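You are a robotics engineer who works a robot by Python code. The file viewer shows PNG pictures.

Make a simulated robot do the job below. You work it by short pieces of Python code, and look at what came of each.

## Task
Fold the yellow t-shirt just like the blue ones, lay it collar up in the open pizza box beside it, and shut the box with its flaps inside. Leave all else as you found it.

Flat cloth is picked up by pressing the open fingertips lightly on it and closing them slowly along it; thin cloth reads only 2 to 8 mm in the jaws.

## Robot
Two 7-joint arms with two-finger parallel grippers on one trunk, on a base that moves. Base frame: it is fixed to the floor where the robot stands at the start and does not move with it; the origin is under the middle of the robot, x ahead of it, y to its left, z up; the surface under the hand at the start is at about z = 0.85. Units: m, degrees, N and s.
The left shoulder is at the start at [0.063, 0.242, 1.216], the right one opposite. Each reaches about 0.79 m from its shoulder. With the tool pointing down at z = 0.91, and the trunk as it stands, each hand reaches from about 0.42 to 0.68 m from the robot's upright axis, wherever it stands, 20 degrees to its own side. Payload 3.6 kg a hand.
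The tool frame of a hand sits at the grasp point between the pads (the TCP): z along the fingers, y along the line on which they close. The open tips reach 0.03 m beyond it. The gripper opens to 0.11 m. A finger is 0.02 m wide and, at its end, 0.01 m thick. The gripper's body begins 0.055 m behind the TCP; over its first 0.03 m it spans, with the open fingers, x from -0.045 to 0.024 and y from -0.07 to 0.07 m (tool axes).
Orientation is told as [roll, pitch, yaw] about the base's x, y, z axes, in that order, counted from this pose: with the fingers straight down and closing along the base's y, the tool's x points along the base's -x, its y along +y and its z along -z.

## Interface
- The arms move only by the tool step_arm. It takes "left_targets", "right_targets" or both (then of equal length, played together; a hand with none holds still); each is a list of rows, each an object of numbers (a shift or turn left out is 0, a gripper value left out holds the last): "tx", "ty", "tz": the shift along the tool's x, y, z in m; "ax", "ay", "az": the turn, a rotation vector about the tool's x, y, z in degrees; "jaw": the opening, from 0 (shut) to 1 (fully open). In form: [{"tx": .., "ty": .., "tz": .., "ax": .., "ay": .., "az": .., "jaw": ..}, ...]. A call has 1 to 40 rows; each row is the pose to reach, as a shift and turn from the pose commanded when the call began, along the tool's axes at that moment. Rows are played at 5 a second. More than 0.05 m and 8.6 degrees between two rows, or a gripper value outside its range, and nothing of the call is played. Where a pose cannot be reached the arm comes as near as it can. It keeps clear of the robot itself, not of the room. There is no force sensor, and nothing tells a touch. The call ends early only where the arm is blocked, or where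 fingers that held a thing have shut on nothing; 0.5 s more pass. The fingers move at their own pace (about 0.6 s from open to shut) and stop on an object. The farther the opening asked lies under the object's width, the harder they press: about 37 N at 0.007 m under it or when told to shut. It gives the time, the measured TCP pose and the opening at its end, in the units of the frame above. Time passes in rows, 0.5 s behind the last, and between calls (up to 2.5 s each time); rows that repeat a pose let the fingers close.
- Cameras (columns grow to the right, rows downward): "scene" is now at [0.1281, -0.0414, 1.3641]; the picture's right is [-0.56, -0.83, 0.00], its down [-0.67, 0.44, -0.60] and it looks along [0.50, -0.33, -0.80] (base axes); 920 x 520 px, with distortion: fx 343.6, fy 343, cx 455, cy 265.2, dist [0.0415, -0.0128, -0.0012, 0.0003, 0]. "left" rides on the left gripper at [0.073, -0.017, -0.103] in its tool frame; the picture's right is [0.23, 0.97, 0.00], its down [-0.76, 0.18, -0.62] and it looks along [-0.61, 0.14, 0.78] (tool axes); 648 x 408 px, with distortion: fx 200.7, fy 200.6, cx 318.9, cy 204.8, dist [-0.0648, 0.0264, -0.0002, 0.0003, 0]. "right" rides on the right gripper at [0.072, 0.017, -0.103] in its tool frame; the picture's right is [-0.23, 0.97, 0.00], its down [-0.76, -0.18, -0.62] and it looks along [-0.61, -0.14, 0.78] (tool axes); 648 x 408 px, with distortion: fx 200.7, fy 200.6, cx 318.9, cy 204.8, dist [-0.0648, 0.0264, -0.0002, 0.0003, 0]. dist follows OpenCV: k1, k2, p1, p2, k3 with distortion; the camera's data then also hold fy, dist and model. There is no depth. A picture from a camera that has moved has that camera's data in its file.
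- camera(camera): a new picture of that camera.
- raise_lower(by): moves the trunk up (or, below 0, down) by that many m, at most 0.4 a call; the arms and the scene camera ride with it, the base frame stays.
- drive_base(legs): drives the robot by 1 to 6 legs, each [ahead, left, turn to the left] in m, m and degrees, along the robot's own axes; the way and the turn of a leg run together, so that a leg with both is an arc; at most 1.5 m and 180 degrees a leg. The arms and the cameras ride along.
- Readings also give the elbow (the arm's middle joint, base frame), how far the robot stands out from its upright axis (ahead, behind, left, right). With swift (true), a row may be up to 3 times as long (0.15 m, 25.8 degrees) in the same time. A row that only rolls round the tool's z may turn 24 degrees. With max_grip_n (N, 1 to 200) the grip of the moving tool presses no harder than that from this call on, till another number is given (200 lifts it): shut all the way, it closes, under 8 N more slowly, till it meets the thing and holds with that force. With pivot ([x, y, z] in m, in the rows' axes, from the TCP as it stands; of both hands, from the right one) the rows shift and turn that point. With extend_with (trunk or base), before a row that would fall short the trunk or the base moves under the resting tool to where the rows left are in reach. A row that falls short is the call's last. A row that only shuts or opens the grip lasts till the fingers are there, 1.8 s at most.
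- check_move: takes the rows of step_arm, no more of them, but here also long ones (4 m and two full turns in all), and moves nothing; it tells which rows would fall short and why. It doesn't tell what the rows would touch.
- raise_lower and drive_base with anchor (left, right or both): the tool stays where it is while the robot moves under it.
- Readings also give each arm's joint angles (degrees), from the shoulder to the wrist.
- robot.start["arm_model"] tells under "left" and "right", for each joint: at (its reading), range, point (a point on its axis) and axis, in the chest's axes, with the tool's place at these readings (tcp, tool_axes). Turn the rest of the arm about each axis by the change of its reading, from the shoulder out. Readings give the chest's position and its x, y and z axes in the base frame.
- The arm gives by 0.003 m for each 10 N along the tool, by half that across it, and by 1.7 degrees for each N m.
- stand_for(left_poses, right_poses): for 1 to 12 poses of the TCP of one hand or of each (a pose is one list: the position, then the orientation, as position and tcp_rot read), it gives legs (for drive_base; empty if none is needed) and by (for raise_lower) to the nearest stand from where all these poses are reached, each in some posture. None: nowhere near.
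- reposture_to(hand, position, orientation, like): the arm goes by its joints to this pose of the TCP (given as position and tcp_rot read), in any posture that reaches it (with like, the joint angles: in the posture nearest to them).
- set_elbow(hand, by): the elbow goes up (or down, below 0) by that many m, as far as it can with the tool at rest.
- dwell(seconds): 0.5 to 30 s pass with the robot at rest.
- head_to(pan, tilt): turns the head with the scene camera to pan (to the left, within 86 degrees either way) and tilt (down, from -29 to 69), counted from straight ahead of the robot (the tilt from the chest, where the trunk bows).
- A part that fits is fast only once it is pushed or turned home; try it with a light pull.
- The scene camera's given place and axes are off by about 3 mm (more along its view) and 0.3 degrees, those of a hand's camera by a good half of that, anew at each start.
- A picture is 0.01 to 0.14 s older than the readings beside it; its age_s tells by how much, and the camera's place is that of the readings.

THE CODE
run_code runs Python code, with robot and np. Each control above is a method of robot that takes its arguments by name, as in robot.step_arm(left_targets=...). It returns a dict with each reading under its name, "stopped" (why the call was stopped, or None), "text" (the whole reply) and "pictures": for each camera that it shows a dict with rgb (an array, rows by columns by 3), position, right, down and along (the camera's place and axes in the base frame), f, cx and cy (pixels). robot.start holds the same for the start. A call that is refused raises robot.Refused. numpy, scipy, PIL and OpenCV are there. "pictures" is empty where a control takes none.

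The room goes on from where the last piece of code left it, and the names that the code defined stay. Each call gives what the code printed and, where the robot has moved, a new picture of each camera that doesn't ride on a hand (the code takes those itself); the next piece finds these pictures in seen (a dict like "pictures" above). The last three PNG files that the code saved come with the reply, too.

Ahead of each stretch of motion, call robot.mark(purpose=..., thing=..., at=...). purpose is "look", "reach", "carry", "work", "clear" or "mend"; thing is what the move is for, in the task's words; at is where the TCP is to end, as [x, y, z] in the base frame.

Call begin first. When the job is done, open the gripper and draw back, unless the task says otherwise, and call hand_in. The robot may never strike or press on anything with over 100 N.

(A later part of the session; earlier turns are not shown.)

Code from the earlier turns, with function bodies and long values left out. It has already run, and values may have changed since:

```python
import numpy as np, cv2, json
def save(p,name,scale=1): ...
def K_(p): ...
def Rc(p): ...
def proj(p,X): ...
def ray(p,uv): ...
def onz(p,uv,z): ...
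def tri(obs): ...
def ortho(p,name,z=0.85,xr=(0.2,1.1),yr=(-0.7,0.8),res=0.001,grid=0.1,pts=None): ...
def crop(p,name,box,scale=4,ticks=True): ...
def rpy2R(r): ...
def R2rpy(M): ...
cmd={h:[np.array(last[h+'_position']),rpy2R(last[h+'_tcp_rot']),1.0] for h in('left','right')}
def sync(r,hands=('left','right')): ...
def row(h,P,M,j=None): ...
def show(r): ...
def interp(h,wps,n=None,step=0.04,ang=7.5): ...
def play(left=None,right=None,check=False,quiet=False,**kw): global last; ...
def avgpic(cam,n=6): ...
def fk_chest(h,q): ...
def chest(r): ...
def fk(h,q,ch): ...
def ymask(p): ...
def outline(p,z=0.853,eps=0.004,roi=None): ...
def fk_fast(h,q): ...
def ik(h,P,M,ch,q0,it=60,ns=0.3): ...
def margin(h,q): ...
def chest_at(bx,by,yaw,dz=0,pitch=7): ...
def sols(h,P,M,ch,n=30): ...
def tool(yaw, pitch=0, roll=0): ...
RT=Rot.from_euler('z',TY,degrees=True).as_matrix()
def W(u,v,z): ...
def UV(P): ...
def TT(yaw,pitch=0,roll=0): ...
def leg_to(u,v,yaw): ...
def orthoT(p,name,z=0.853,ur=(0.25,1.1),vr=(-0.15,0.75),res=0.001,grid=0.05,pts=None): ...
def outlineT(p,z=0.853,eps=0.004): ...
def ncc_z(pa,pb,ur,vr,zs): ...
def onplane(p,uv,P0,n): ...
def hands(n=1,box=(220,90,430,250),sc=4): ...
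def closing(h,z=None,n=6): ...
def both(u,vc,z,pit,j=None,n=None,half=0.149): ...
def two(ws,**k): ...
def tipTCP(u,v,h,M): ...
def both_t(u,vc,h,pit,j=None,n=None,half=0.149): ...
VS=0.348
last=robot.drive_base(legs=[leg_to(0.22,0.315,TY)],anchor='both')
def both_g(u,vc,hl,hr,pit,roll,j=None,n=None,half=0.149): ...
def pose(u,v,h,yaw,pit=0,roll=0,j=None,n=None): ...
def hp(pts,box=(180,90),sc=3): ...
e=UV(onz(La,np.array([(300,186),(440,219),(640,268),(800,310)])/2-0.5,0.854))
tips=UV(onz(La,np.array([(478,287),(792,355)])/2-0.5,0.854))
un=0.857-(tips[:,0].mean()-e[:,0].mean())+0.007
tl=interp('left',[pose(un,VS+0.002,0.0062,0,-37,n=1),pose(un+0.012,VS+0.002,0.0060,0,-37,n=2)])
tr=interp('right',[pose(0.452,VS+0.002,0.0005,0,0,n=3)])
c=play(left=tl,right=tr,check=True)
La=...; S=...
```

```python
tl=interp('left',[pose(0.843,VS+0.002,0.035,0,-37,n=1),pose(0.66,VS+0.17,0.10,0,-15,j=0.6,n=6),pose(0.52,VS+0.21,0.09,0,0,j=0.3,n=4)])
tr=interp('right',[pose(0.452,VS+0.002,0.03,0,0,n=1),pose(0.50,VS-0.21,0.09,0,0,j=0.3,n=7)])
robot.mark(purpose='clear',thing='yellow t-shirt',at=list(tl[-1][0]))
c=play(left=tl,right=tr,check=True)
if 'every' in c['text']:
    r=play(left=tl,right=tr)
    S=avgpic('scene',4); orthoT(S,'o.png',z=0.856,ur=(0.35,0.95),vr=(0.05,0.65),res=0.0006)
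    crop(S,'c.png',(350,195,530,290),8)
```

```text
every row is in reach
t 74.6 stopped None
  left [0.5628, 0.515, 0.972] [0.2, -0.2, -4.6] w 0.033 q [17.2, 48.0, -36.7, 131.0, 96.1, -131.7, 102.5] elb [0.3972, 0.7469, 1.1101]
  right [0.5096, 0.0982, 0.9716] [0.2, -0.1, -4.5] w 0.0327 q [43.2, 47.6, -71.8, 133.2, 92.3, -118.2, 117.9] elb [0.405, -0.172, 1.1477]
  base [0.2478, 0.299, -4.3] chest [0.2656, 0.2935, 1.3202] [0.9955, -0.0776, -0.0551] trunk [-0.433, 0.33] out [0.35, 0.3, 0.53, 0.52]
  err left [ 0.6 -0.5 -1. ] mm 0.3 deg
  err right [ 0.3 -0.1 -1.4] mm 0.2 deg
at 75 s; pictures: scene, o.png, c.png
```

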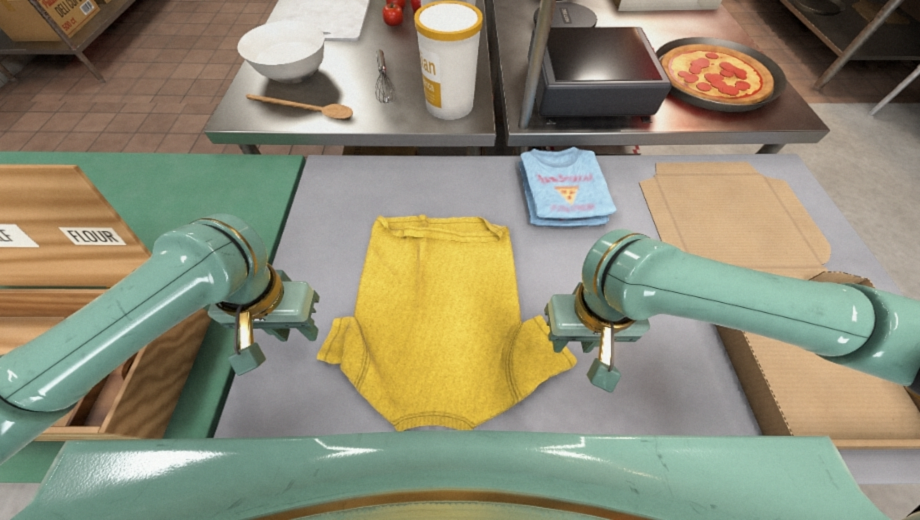

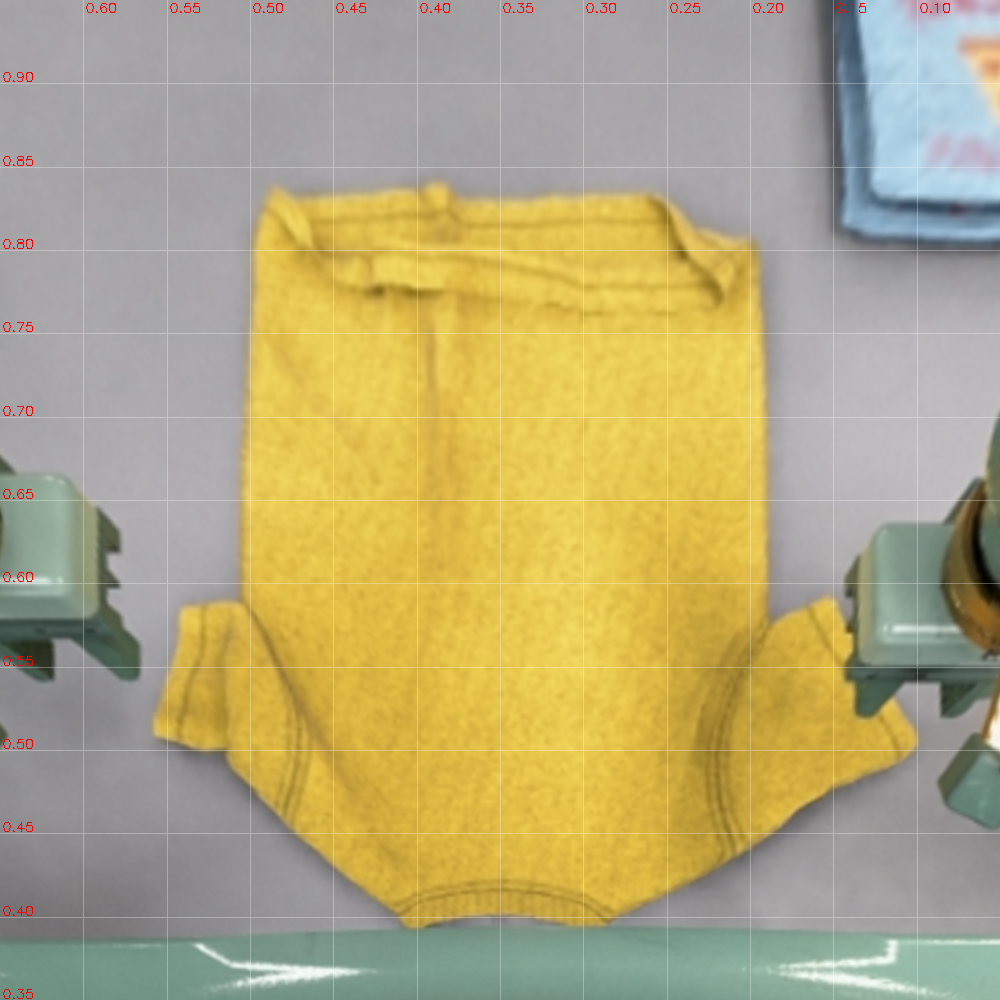

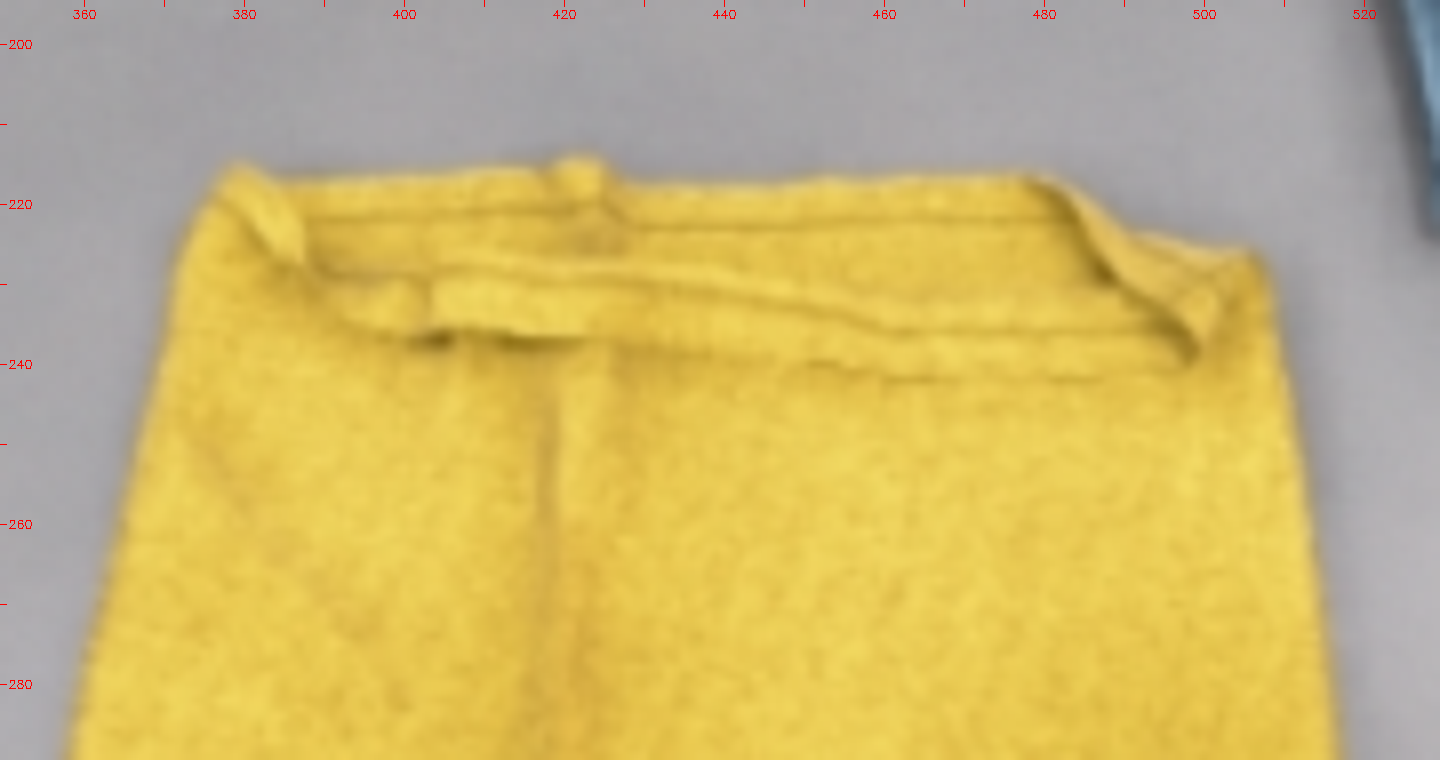

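```python
print(last['time'], UV(cmd['left'][0]).round(3), UV(cmd['right'][0]).round(3))
Sa=S
tl=interp('left',[pose(0.79,0.478,0.045,0,-25,j=0.3,n=8)])
tr=interp('right',[pose(0.755,0.218,0.04,0,-25,j=0.3,n=8)])
robot.mark(purpose='mend',thing='yellow t-shirt',at=list(tr[-1][0]))
c=play(left=tl,right=tr,check=True)
if 'every' in c['text']:
    r=play(left=tl,right=tr)
    La=avgpic('left',3); Ra=avgpic('right',3)
    crop(La,'l.png',(120,60,480,250),4); crop(Ra,'r.png',(200,60,560,250),4)
```

```text
74.6 [0.52  0.558 0.973] [0.5   0.138 0.973]
every row is in reach
t 76.6 stopped None
  left [0.8133, 0.4151, 0.9244] [0.1, -24.6, -4.5] w 0.033 q [38.3, 17.5, -41.6, 80.3, 48.0, -92.7, 63.7] elb [0.501, 0.5931, 1.083]
  right [0.7579, 0.1588, 0.9193] [-0.2, -24.7, -4.5] w 0.0327 q [49.0, 20.1, -68.1, 84.5, 54.6, -90.6, 86.3] elb [0.4841, -0.0482, 1.116]
  base [0.2478, 0.299, -4.3] chest [0.2659, 0.2935, 1.3199] [0.9955, -0.0776, -0.0553] trunk [-0.433, 0.33] out [0.58, 0.3, 0.39, 0.4]
  err left [ 0.9 -0.4 -0.8] mm 0.4 deg
  err right [ 0.8 -0.3 -0.9] mm 0.4 deg
at 77 s; pictures: scene, l.png, r.png
```

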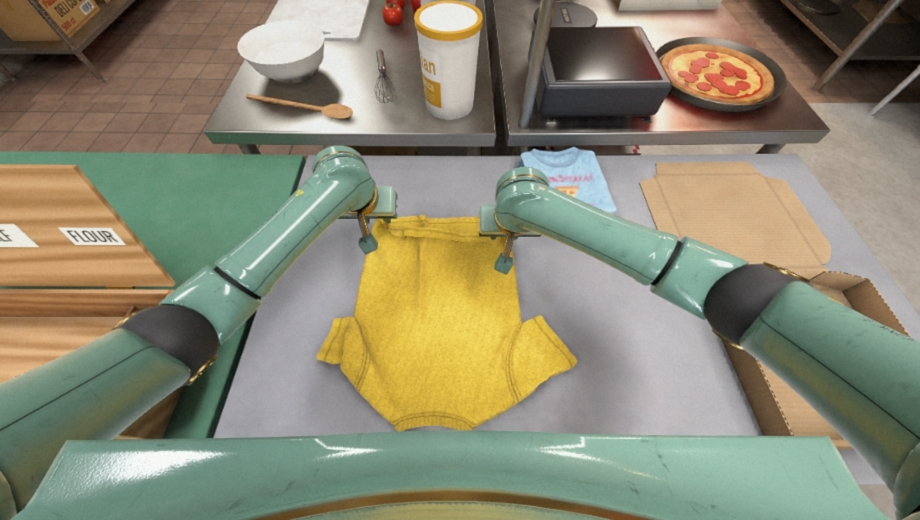

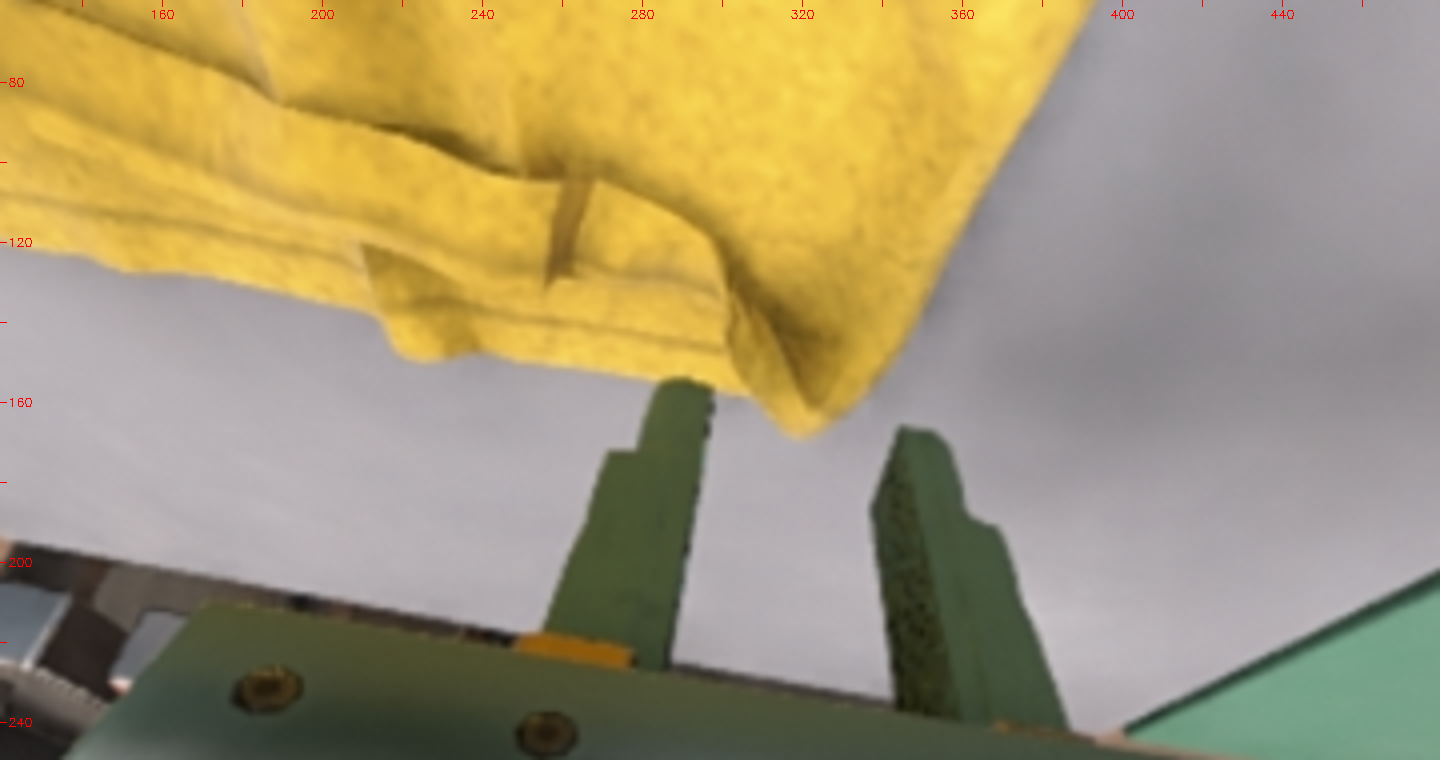

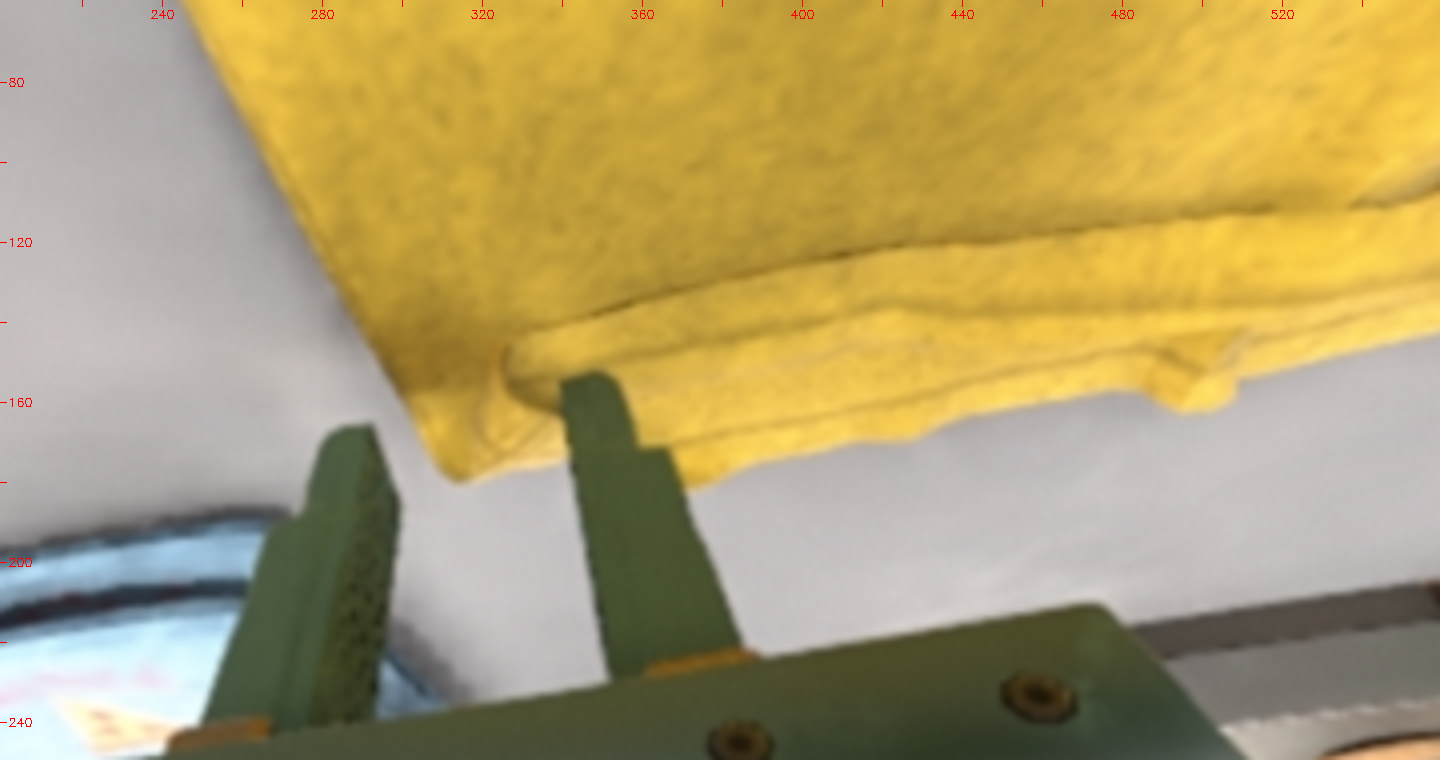

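```python
def T3(obs):
    X,e=tri(obs); return UV(X).round(4),e
print('R cone near end',T3([(Sa,(499,238.5)),(Ra,(325,153))]))
print('R fold corner',T3([(Sa,(507,226)),(Ra,(313,180))]))
print('R front hem top',T3([(Sa,(480,216.5)),(Ra,(372,181))]))
print('L cone top',T3([(Sa,(379,215)),(La,(320,168))]))
print('bump',T3([(Sa,(422,214.5)),(La,(226,149))]),T3([(Sa,(422,214.5)),(Ra,(498,162))]))
for z in(0.854,0.858,0.862):
    print(z,'R',UV(onz(Ra,[(327,143),(325,155),(339,162),(320,167),(313,180),(301,160)],z))[:,:2].round(3).tolist())
    print(z,'L',UV(onz(La,[(320,168),(340,152),(306,158),(300,125),(348,138)],z))[:,:2].round(3).tolist())
orthoT(Ra,'o.png',z=0.858,ur=(0.72,0.86),vr=(0.15,0.33),res=0.0002,grid=0.02)
orthoT(La,'o2.png',z=0.856,ur=(0.72,0.86),vr=(0.37,0.55),res=0.0002,grid=0.02)
```

```text
R cone near end (array([0.7587, 0.2219, 0.8724]), [array([-0.9,  0.3]), array([-2.2,  1.2])])
R fold corner (array([0.7944, 0.2026, 0.8707]), [array([-1.2, -0. ]), array([-2.6,  0.6])])
R front hem top (array([0.818 , 0.2605, 0.8718]), [array([-1.2,  0.8]), array([-2.3,  2. ])])
L cone top (array([0.8366, 0.4853, 0.8572]), [array([0.1, 0. ]), array([0.1, 0.1])])
bump (array([0.8394, 0.3881, 0.8554]), [array([0.1, 0.2]), array([0.1, 0.4])]) (array([0.8217, 0.3867, 0.8745]), [array([-0.4,  0.7]), array([-1.2,  1.7])])
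0.854 R [[0.766, 0.226], [0.781, 0.221], [0.796, 0.233], [0.798, 0.213], [0.818, 0.201], [0.781, 0.198]]
0.854 L [[0.841, 0.486], [0.81, 0.499], [0.829, 0.469], [0.789, 0.457], [0.791, 0.5]]
0.858 R [[0.762, 0.226], [0.777, 0.222], [0.791, 0.233], [0.793, 0.214], [0.813, 0.202], [0.777, 0.199]]
0.858 L [[0.835, 0.485], [0.806, 0.498], [0.824, 0.468], [0.786, 0.457], [0.788, 0.499]]
0.862 R [[0.758, 0.227], [0.772, 0.222], [0.786, 0.233], [0.788, 0.215], [0.807, 0.203], [0.772, 0.2]]
0.862 L [[0.83, 0.484], [0.802, 0.496], [0.82, 0.468], [0.782, 0.458], [0.784, 0.498]]
at 77 s; pictures: o.png, o2.png
```

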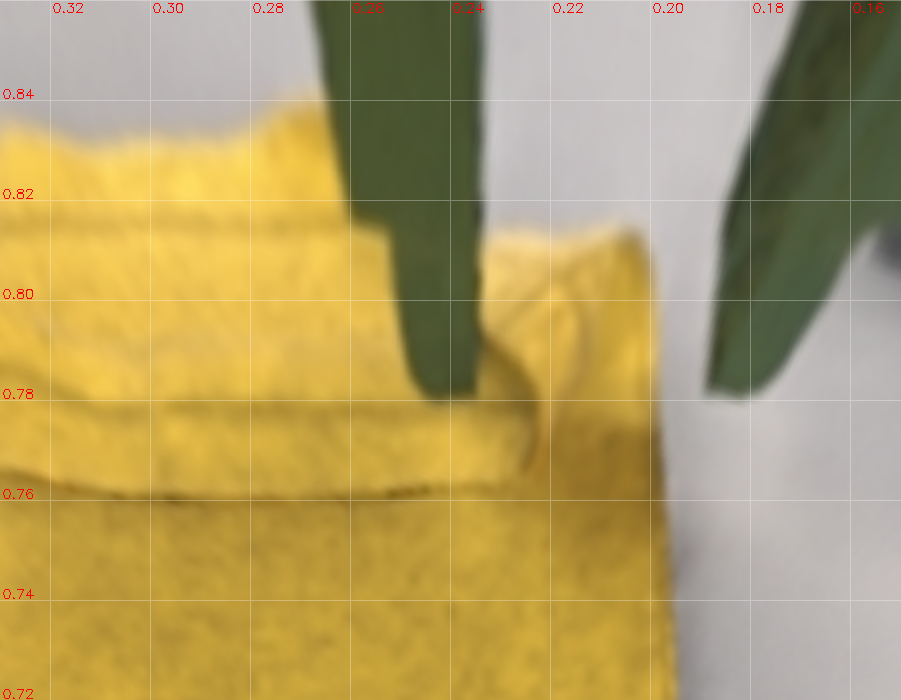

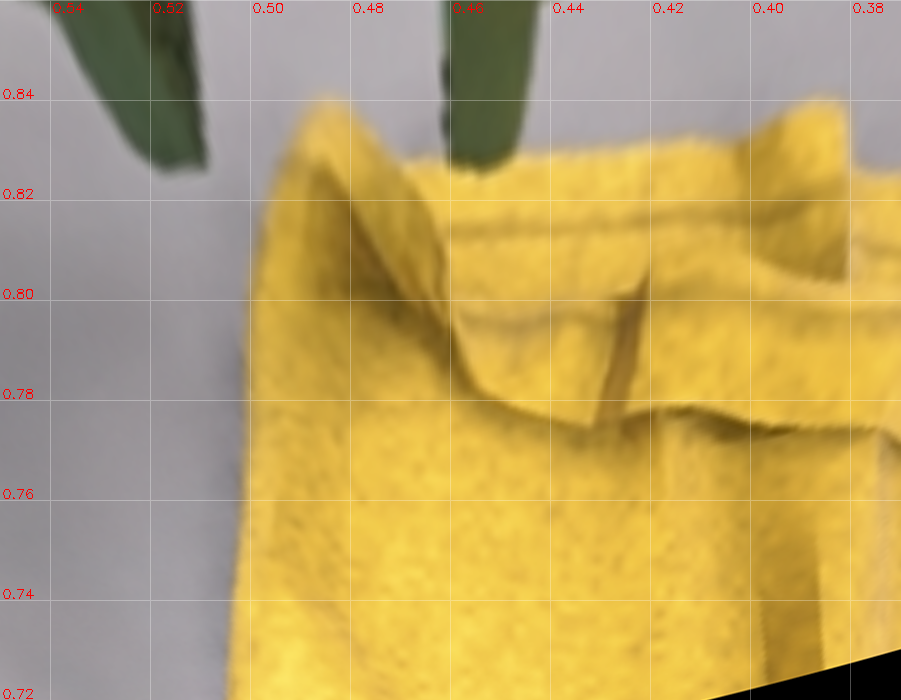

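```python
tl=interp('left',[pose(0.815,0.484,0.02,0,-25,j=0.27,n=2),pose(0.819,0.484,0.0025,0,-25,n=2)])
tr=interp('right',[pose(0.776,0.2225,0.024,0,-25,j=0.24,n=2),pose(0.779,0.2225,0.0108,0,-25,n=2)])
robot.mark(purpose='mend',thing='yellow t-shirt',at=list(tr[-1][0]))
r=play(left=tl,right=tr)
La,Ra=hands(2,box=(230,100,410,230),sc=5)
```

```text
t 77.9 stopped None
  left [0.8424, 0.4184, 0.8848] [-0.1, -25.3, -4.5] w 0.03 q [41.7, 14.1, -43.6, 64.4, 43.3, -78.0, 55.0] elb [0.5159, 0.573, 1.092]
  right [0.7812, 0.1618, 0.8908] [-0.2, -25.2, -4.5] w 0.0267 q [49.7, 15.6, -69.0, 72.6, 50.6, -81.3, 80.1] elb [0.4919, -0.0241, 1.1148]
  base [0.2477, 0.299, -4.2] chest [0.2645, 0.2935, 1.3201] [0.9955, -0.0775, -0.0542] trunk [-0.433, 0.33] out [0.61, 0.3, 0.37, 0.38]
  err left [ 0.6 -0.8  2.1] mm 0.3 deg
  err right [-0.2  0.1 -0.2] mm 0.3 deg
at 78 s; pictures: scene, h.png
```

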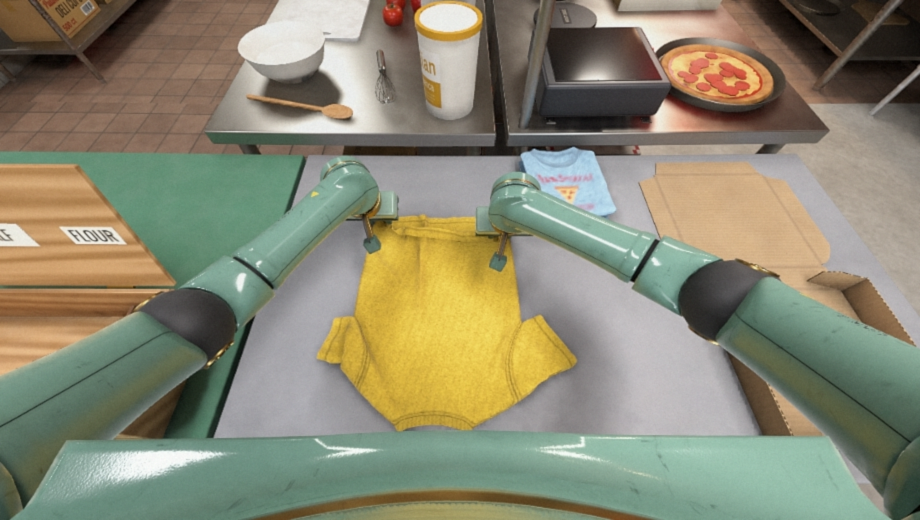

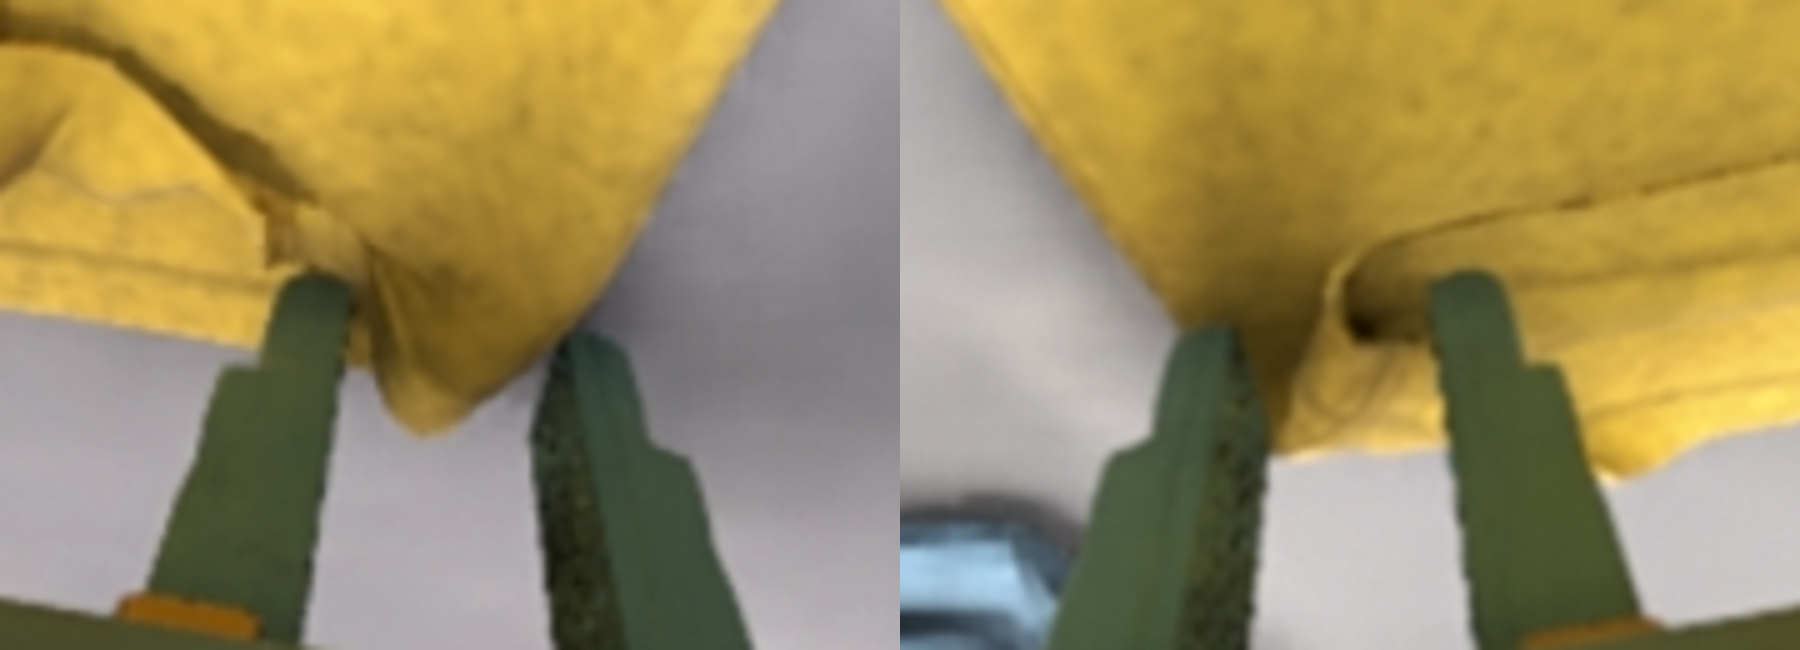

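```python
def closing(h,dz=0.0,n=5,shift=(0,0)):
    P,M,j=cmd[h]
    return [(P+np.array([0,0,dz])*min(1,(i+1)/1)+RT@np.array([shift[0],shift[1],0])*(i+1)/n+np.array([0,0,0.0002*(i%2)]),M,j*(1-(i+1)/n)) for i in range(n)]
robot.mark(purpose='mend',thing='yellow t-shirt',at=list(cmd['right'][0]))
r=play(left=closing('left',0.0008,4),right=closing('right',0,4))
La,Ra=hands(1,box=(230,100,410,230),sc=5)
```

```text
t 79.8 stopped None
  left [0.8423, 0.4183, 0.8851] [-0.3, -25.2, -4.7] w 0.0027 q [41.6, 14.2, -43.5, 64.7, 43.7, -78.2, 54.7] elb [0.5151, 0.574, 1.0909]
  right [0.7811, 0.1617, 0.8908] [0.2, -24.9, -4.7] w 0.0024 q [49.6, 15.7, -68.7, 72.8, 51.1, -81.4, 79.8] elb [0.4909, -0.0249, 1.115]
  base [0.2478, 0.299, -4.3] chest [0.2651, 0.2936, 1.3197] [0.9955, -0.0775, -0.0547] trunk [-0.433, 0.33] out [0.61, 0.3, 0.37, 0.38]
  err left [ 0.5 -0.9  1.4] mm 0.5 deg
  err right [-0.3  0.  -0.4] mm 0.2 deg
at 80 s; pictures: scene, h.png
```

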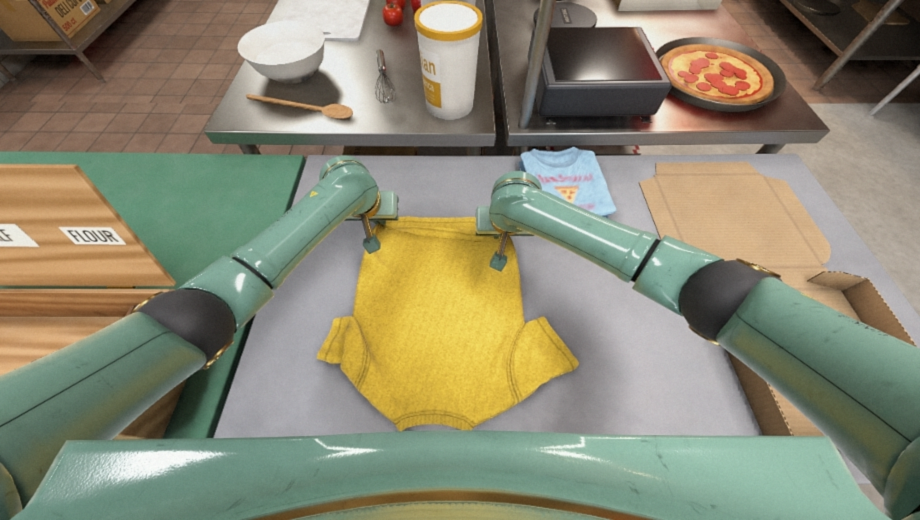

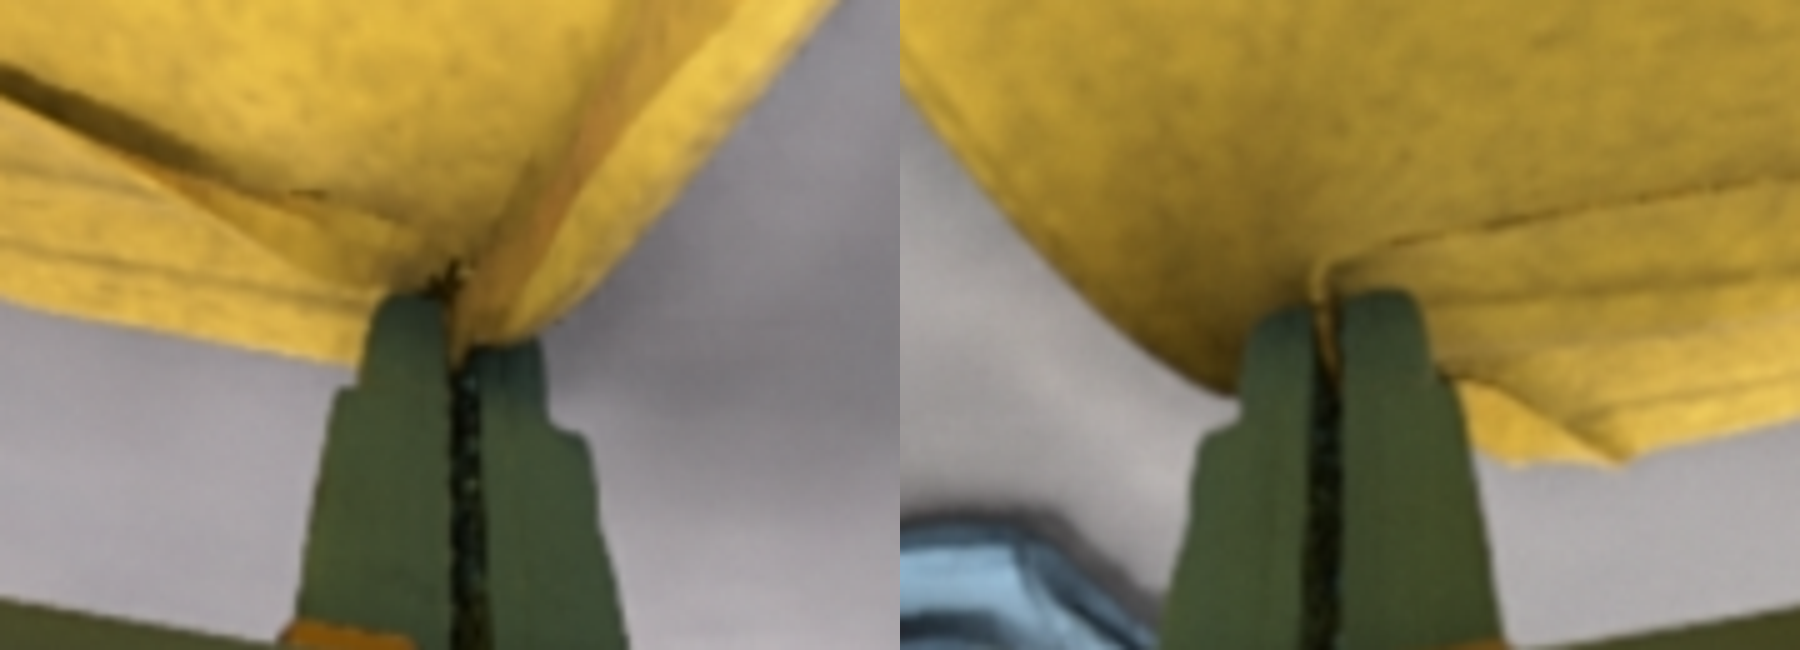

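```python
tl=interp('left',[pose(0.815,0.488,0.03,0,-25,n=2),pose(0.812,0.498,0.075,0,-25,n=3)])
tr=interp('right',[pose(0.788,0.217,0.04,0,-25,n=2),pose(0.808,0.198,0.08,0,-25,n=3)])
robot.mark(purpose='mend',thing='yellow t-shirt',at=list(tr[-1][0]))
r=play(left=tl,right=tr)
La=avgpic('left',2); Ra=avgpic('right',2)
crop(La,'l.png',(20,20,480,250),3); crop(Ra,'r.png',(200,20,640,250),3)
S=avgpic('scene',3); crop(S,'c.png',(340,170,540,290),7)
```

```text
t 81.3 stopped None
  left [0.8365, 0.4334, 0.9543] [-0.3, -25.0, -4.6] w 0.0027 q [41.5, 18.4, -38.5, 79.2, 51.9, -94.9, 60.4] elb [0.5151, 0.598, 1.096]
  right [0.8091, 0.1352, 0.9598] [0.2, -24.8, -4.6] w 0.0024 q [55.0, 18.8, -63.7, 76.8, 60.2, -90.1, 77.6] elb [0.506, -0.044, 1.141]
  base [0.2478, 0.299, -4.3] chest [0.2659, 0.2937, 1.3197] [0.9954, -0.0776, -0.0553] trunk [-0.433, 0.33] out [0.6, 0.3, 0.4, 0.4]
  err left [ 0.6 -0.4 -0.9] mm 0.4 deg
  err right [ 0.7  0.2 -0.4] mm 0.3 deg
at 82 s; pictures: scene, l.png, r.png, c.png
```

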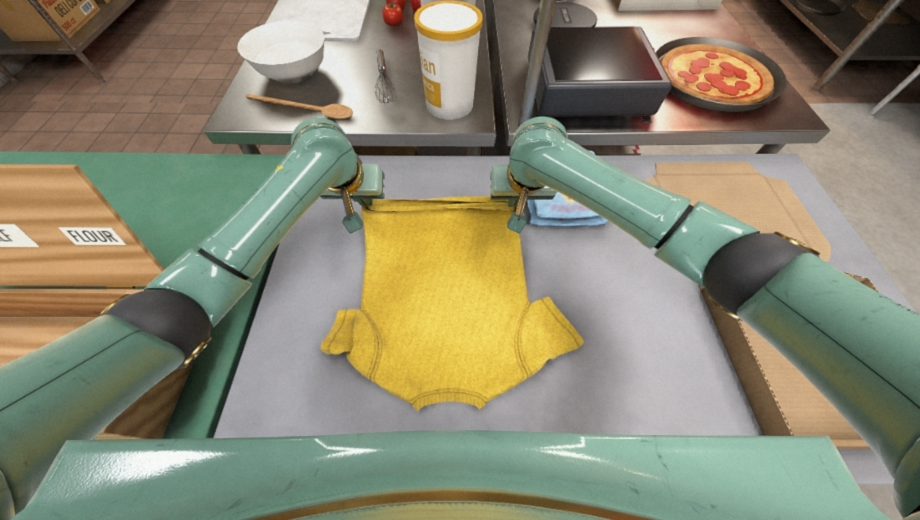

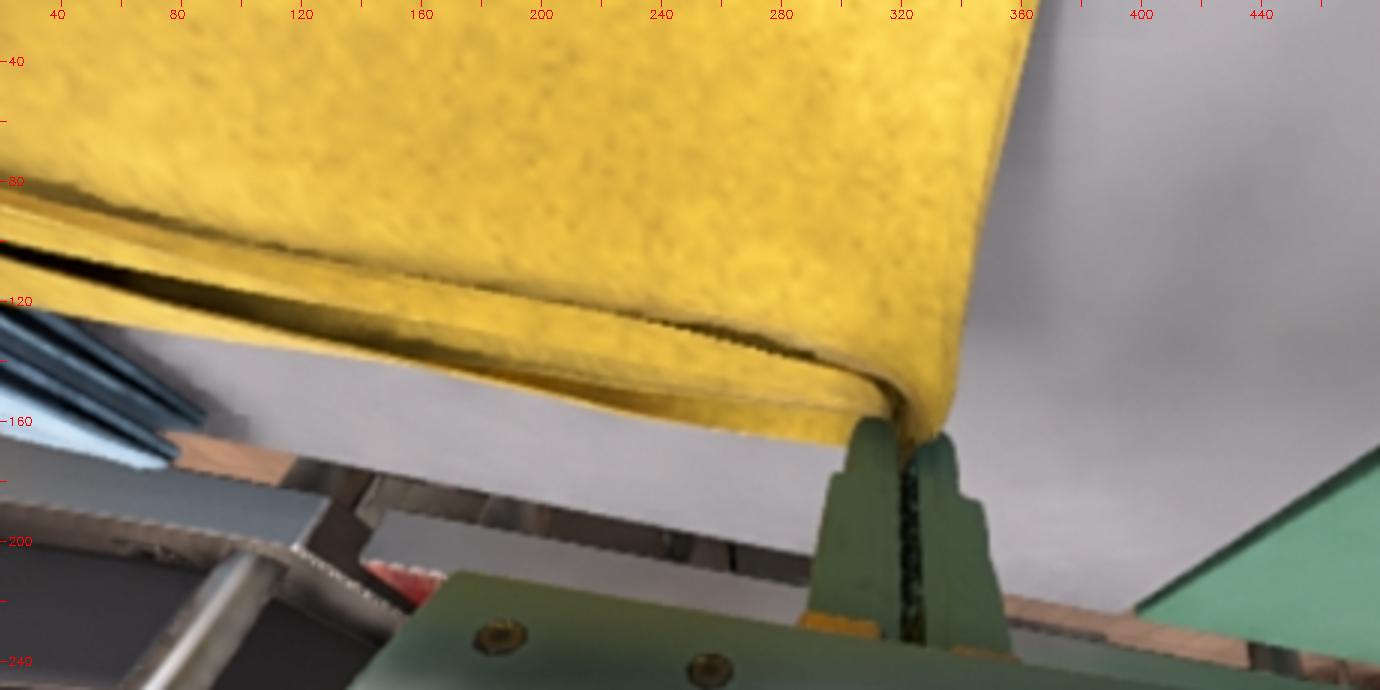

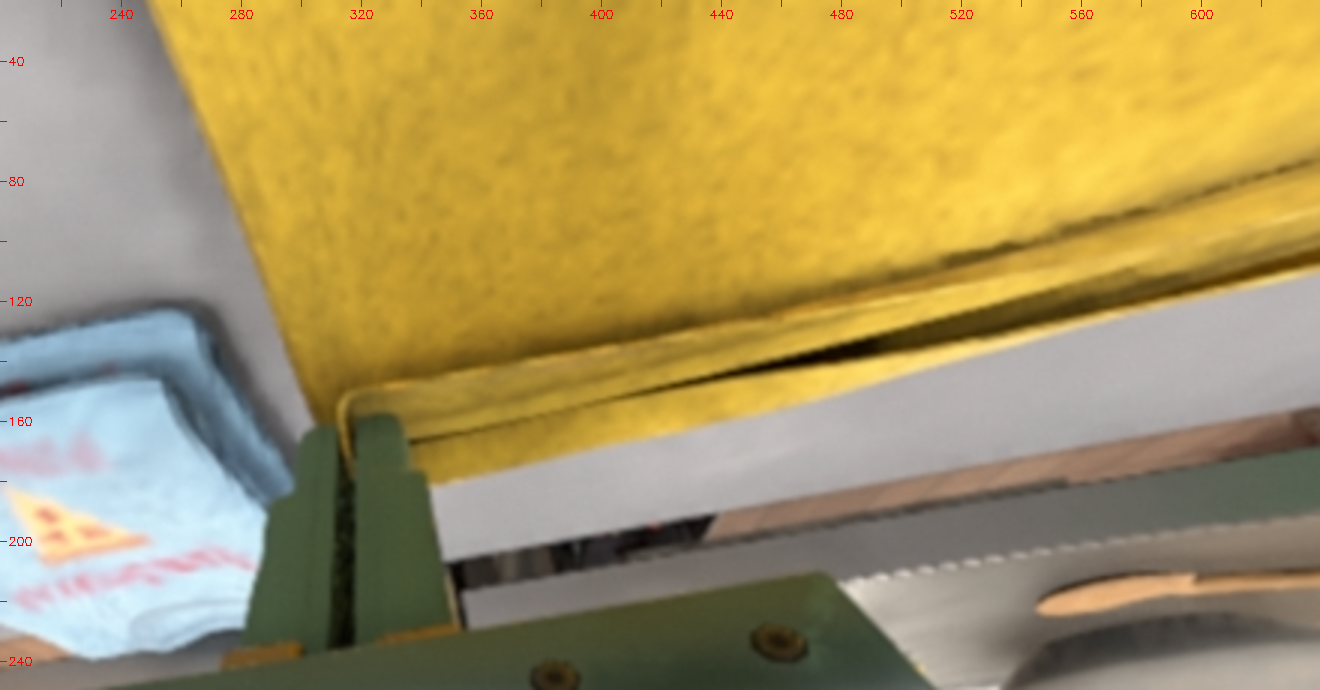

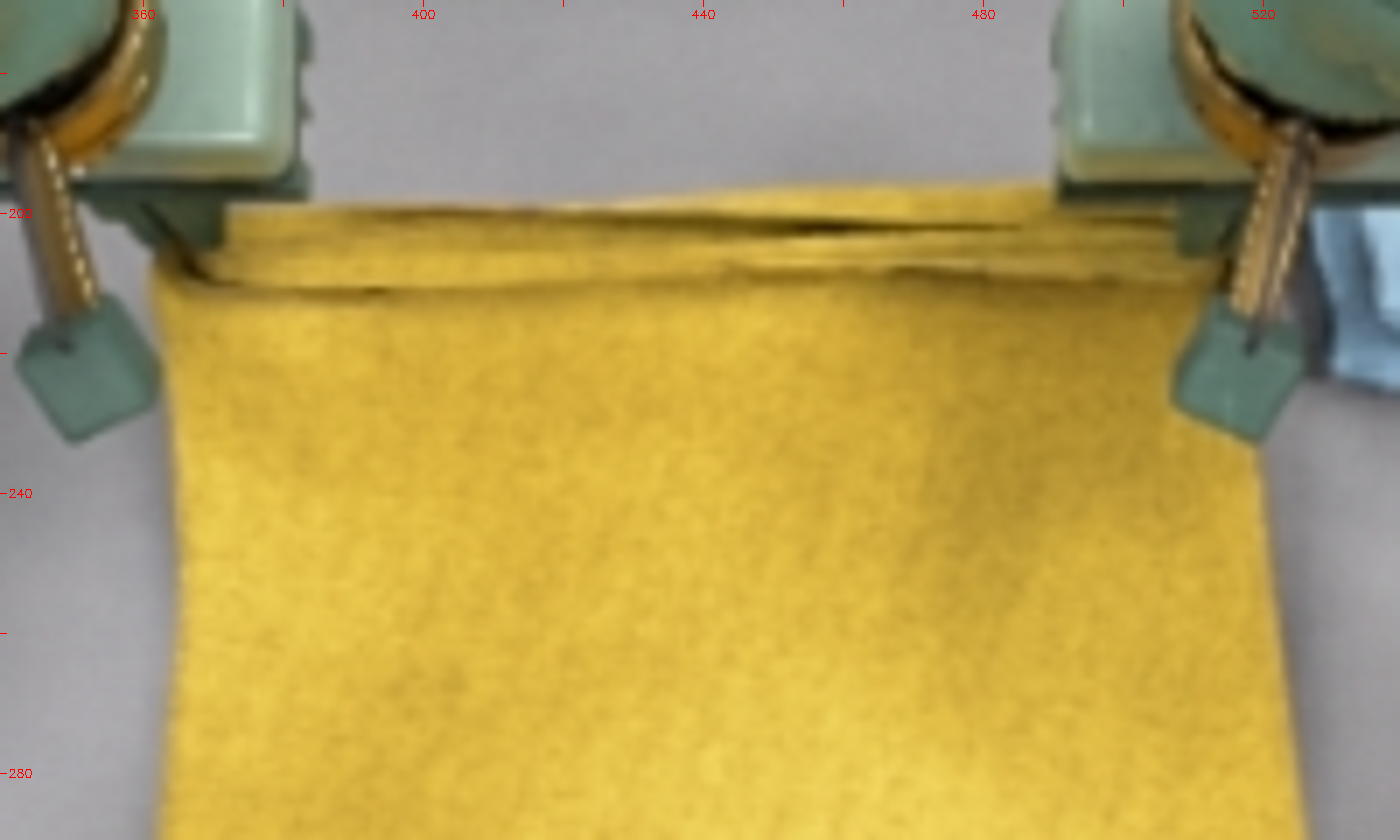

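```python
tl=interp('left',[pose(0.826,0.503,0.06,0,-18,n=2),pose(0.850,0.503,0.018,0,-18,n=3)])
tr=interp('right',[pose(0.824,0.194,0.065,0,-18,n=2),pose(0.850,0.194,0.023,0,-18,n=3)])
robot.mark(purpose='mend',thing='yellow t-shirt',at=list(tr[-1][0]))
c=play(left=tl,right=tr,check=True)
if 'every' in c['text']:
    r=play(left=tl,right=tr)
    La=avgpic('left',2); Ra=avgpic('right',2)
    crop(La,'l.png',(20,20,480,250),3); crop(Ra,'r.png',(200,20,640,250),3)
    S=avgpic('scene',3); orthoT(S,'o.png',z=0.856,ur=(0.35,0.95),vr=(0.05,0.65),res=0.0006)
```

```text
every row is in reach
t 83.0 stopped None
  left [0.8778, 0.4347, 0.8979] [-0.2, -17.7, -4.4] w 0.0024 q [51.9, 9.1, -40.3, 45.7, 51.2, -80.4, 44.8] elb [0.554, 0.5441, 1.13]
  right [0.8537, 0.1287, 0.9036] [0.4, -18.1, -4.4] w 0.0024 q [59.9, 5.4, -62.7, 40.9, 62.3, -74.8, 55.2] elb [0.534, 0.0268, 1.158]
  base [0.2478, 0.299, -4.3] chest [0.2664, 0.2939, 1.3197] [0.9954, -0.0776, -0.0558] trunk [-0.433, 0.33] out [0.64, 0.3, 0.34, 0.32]
  err left [ 0.2 -0.8 -1.6] mm 0.4 deg
  err right [ 0.3  1.3 -0.9] mm 0.5 deg
at 83 s; pictures: scene, l.png, r.png, o.png
```

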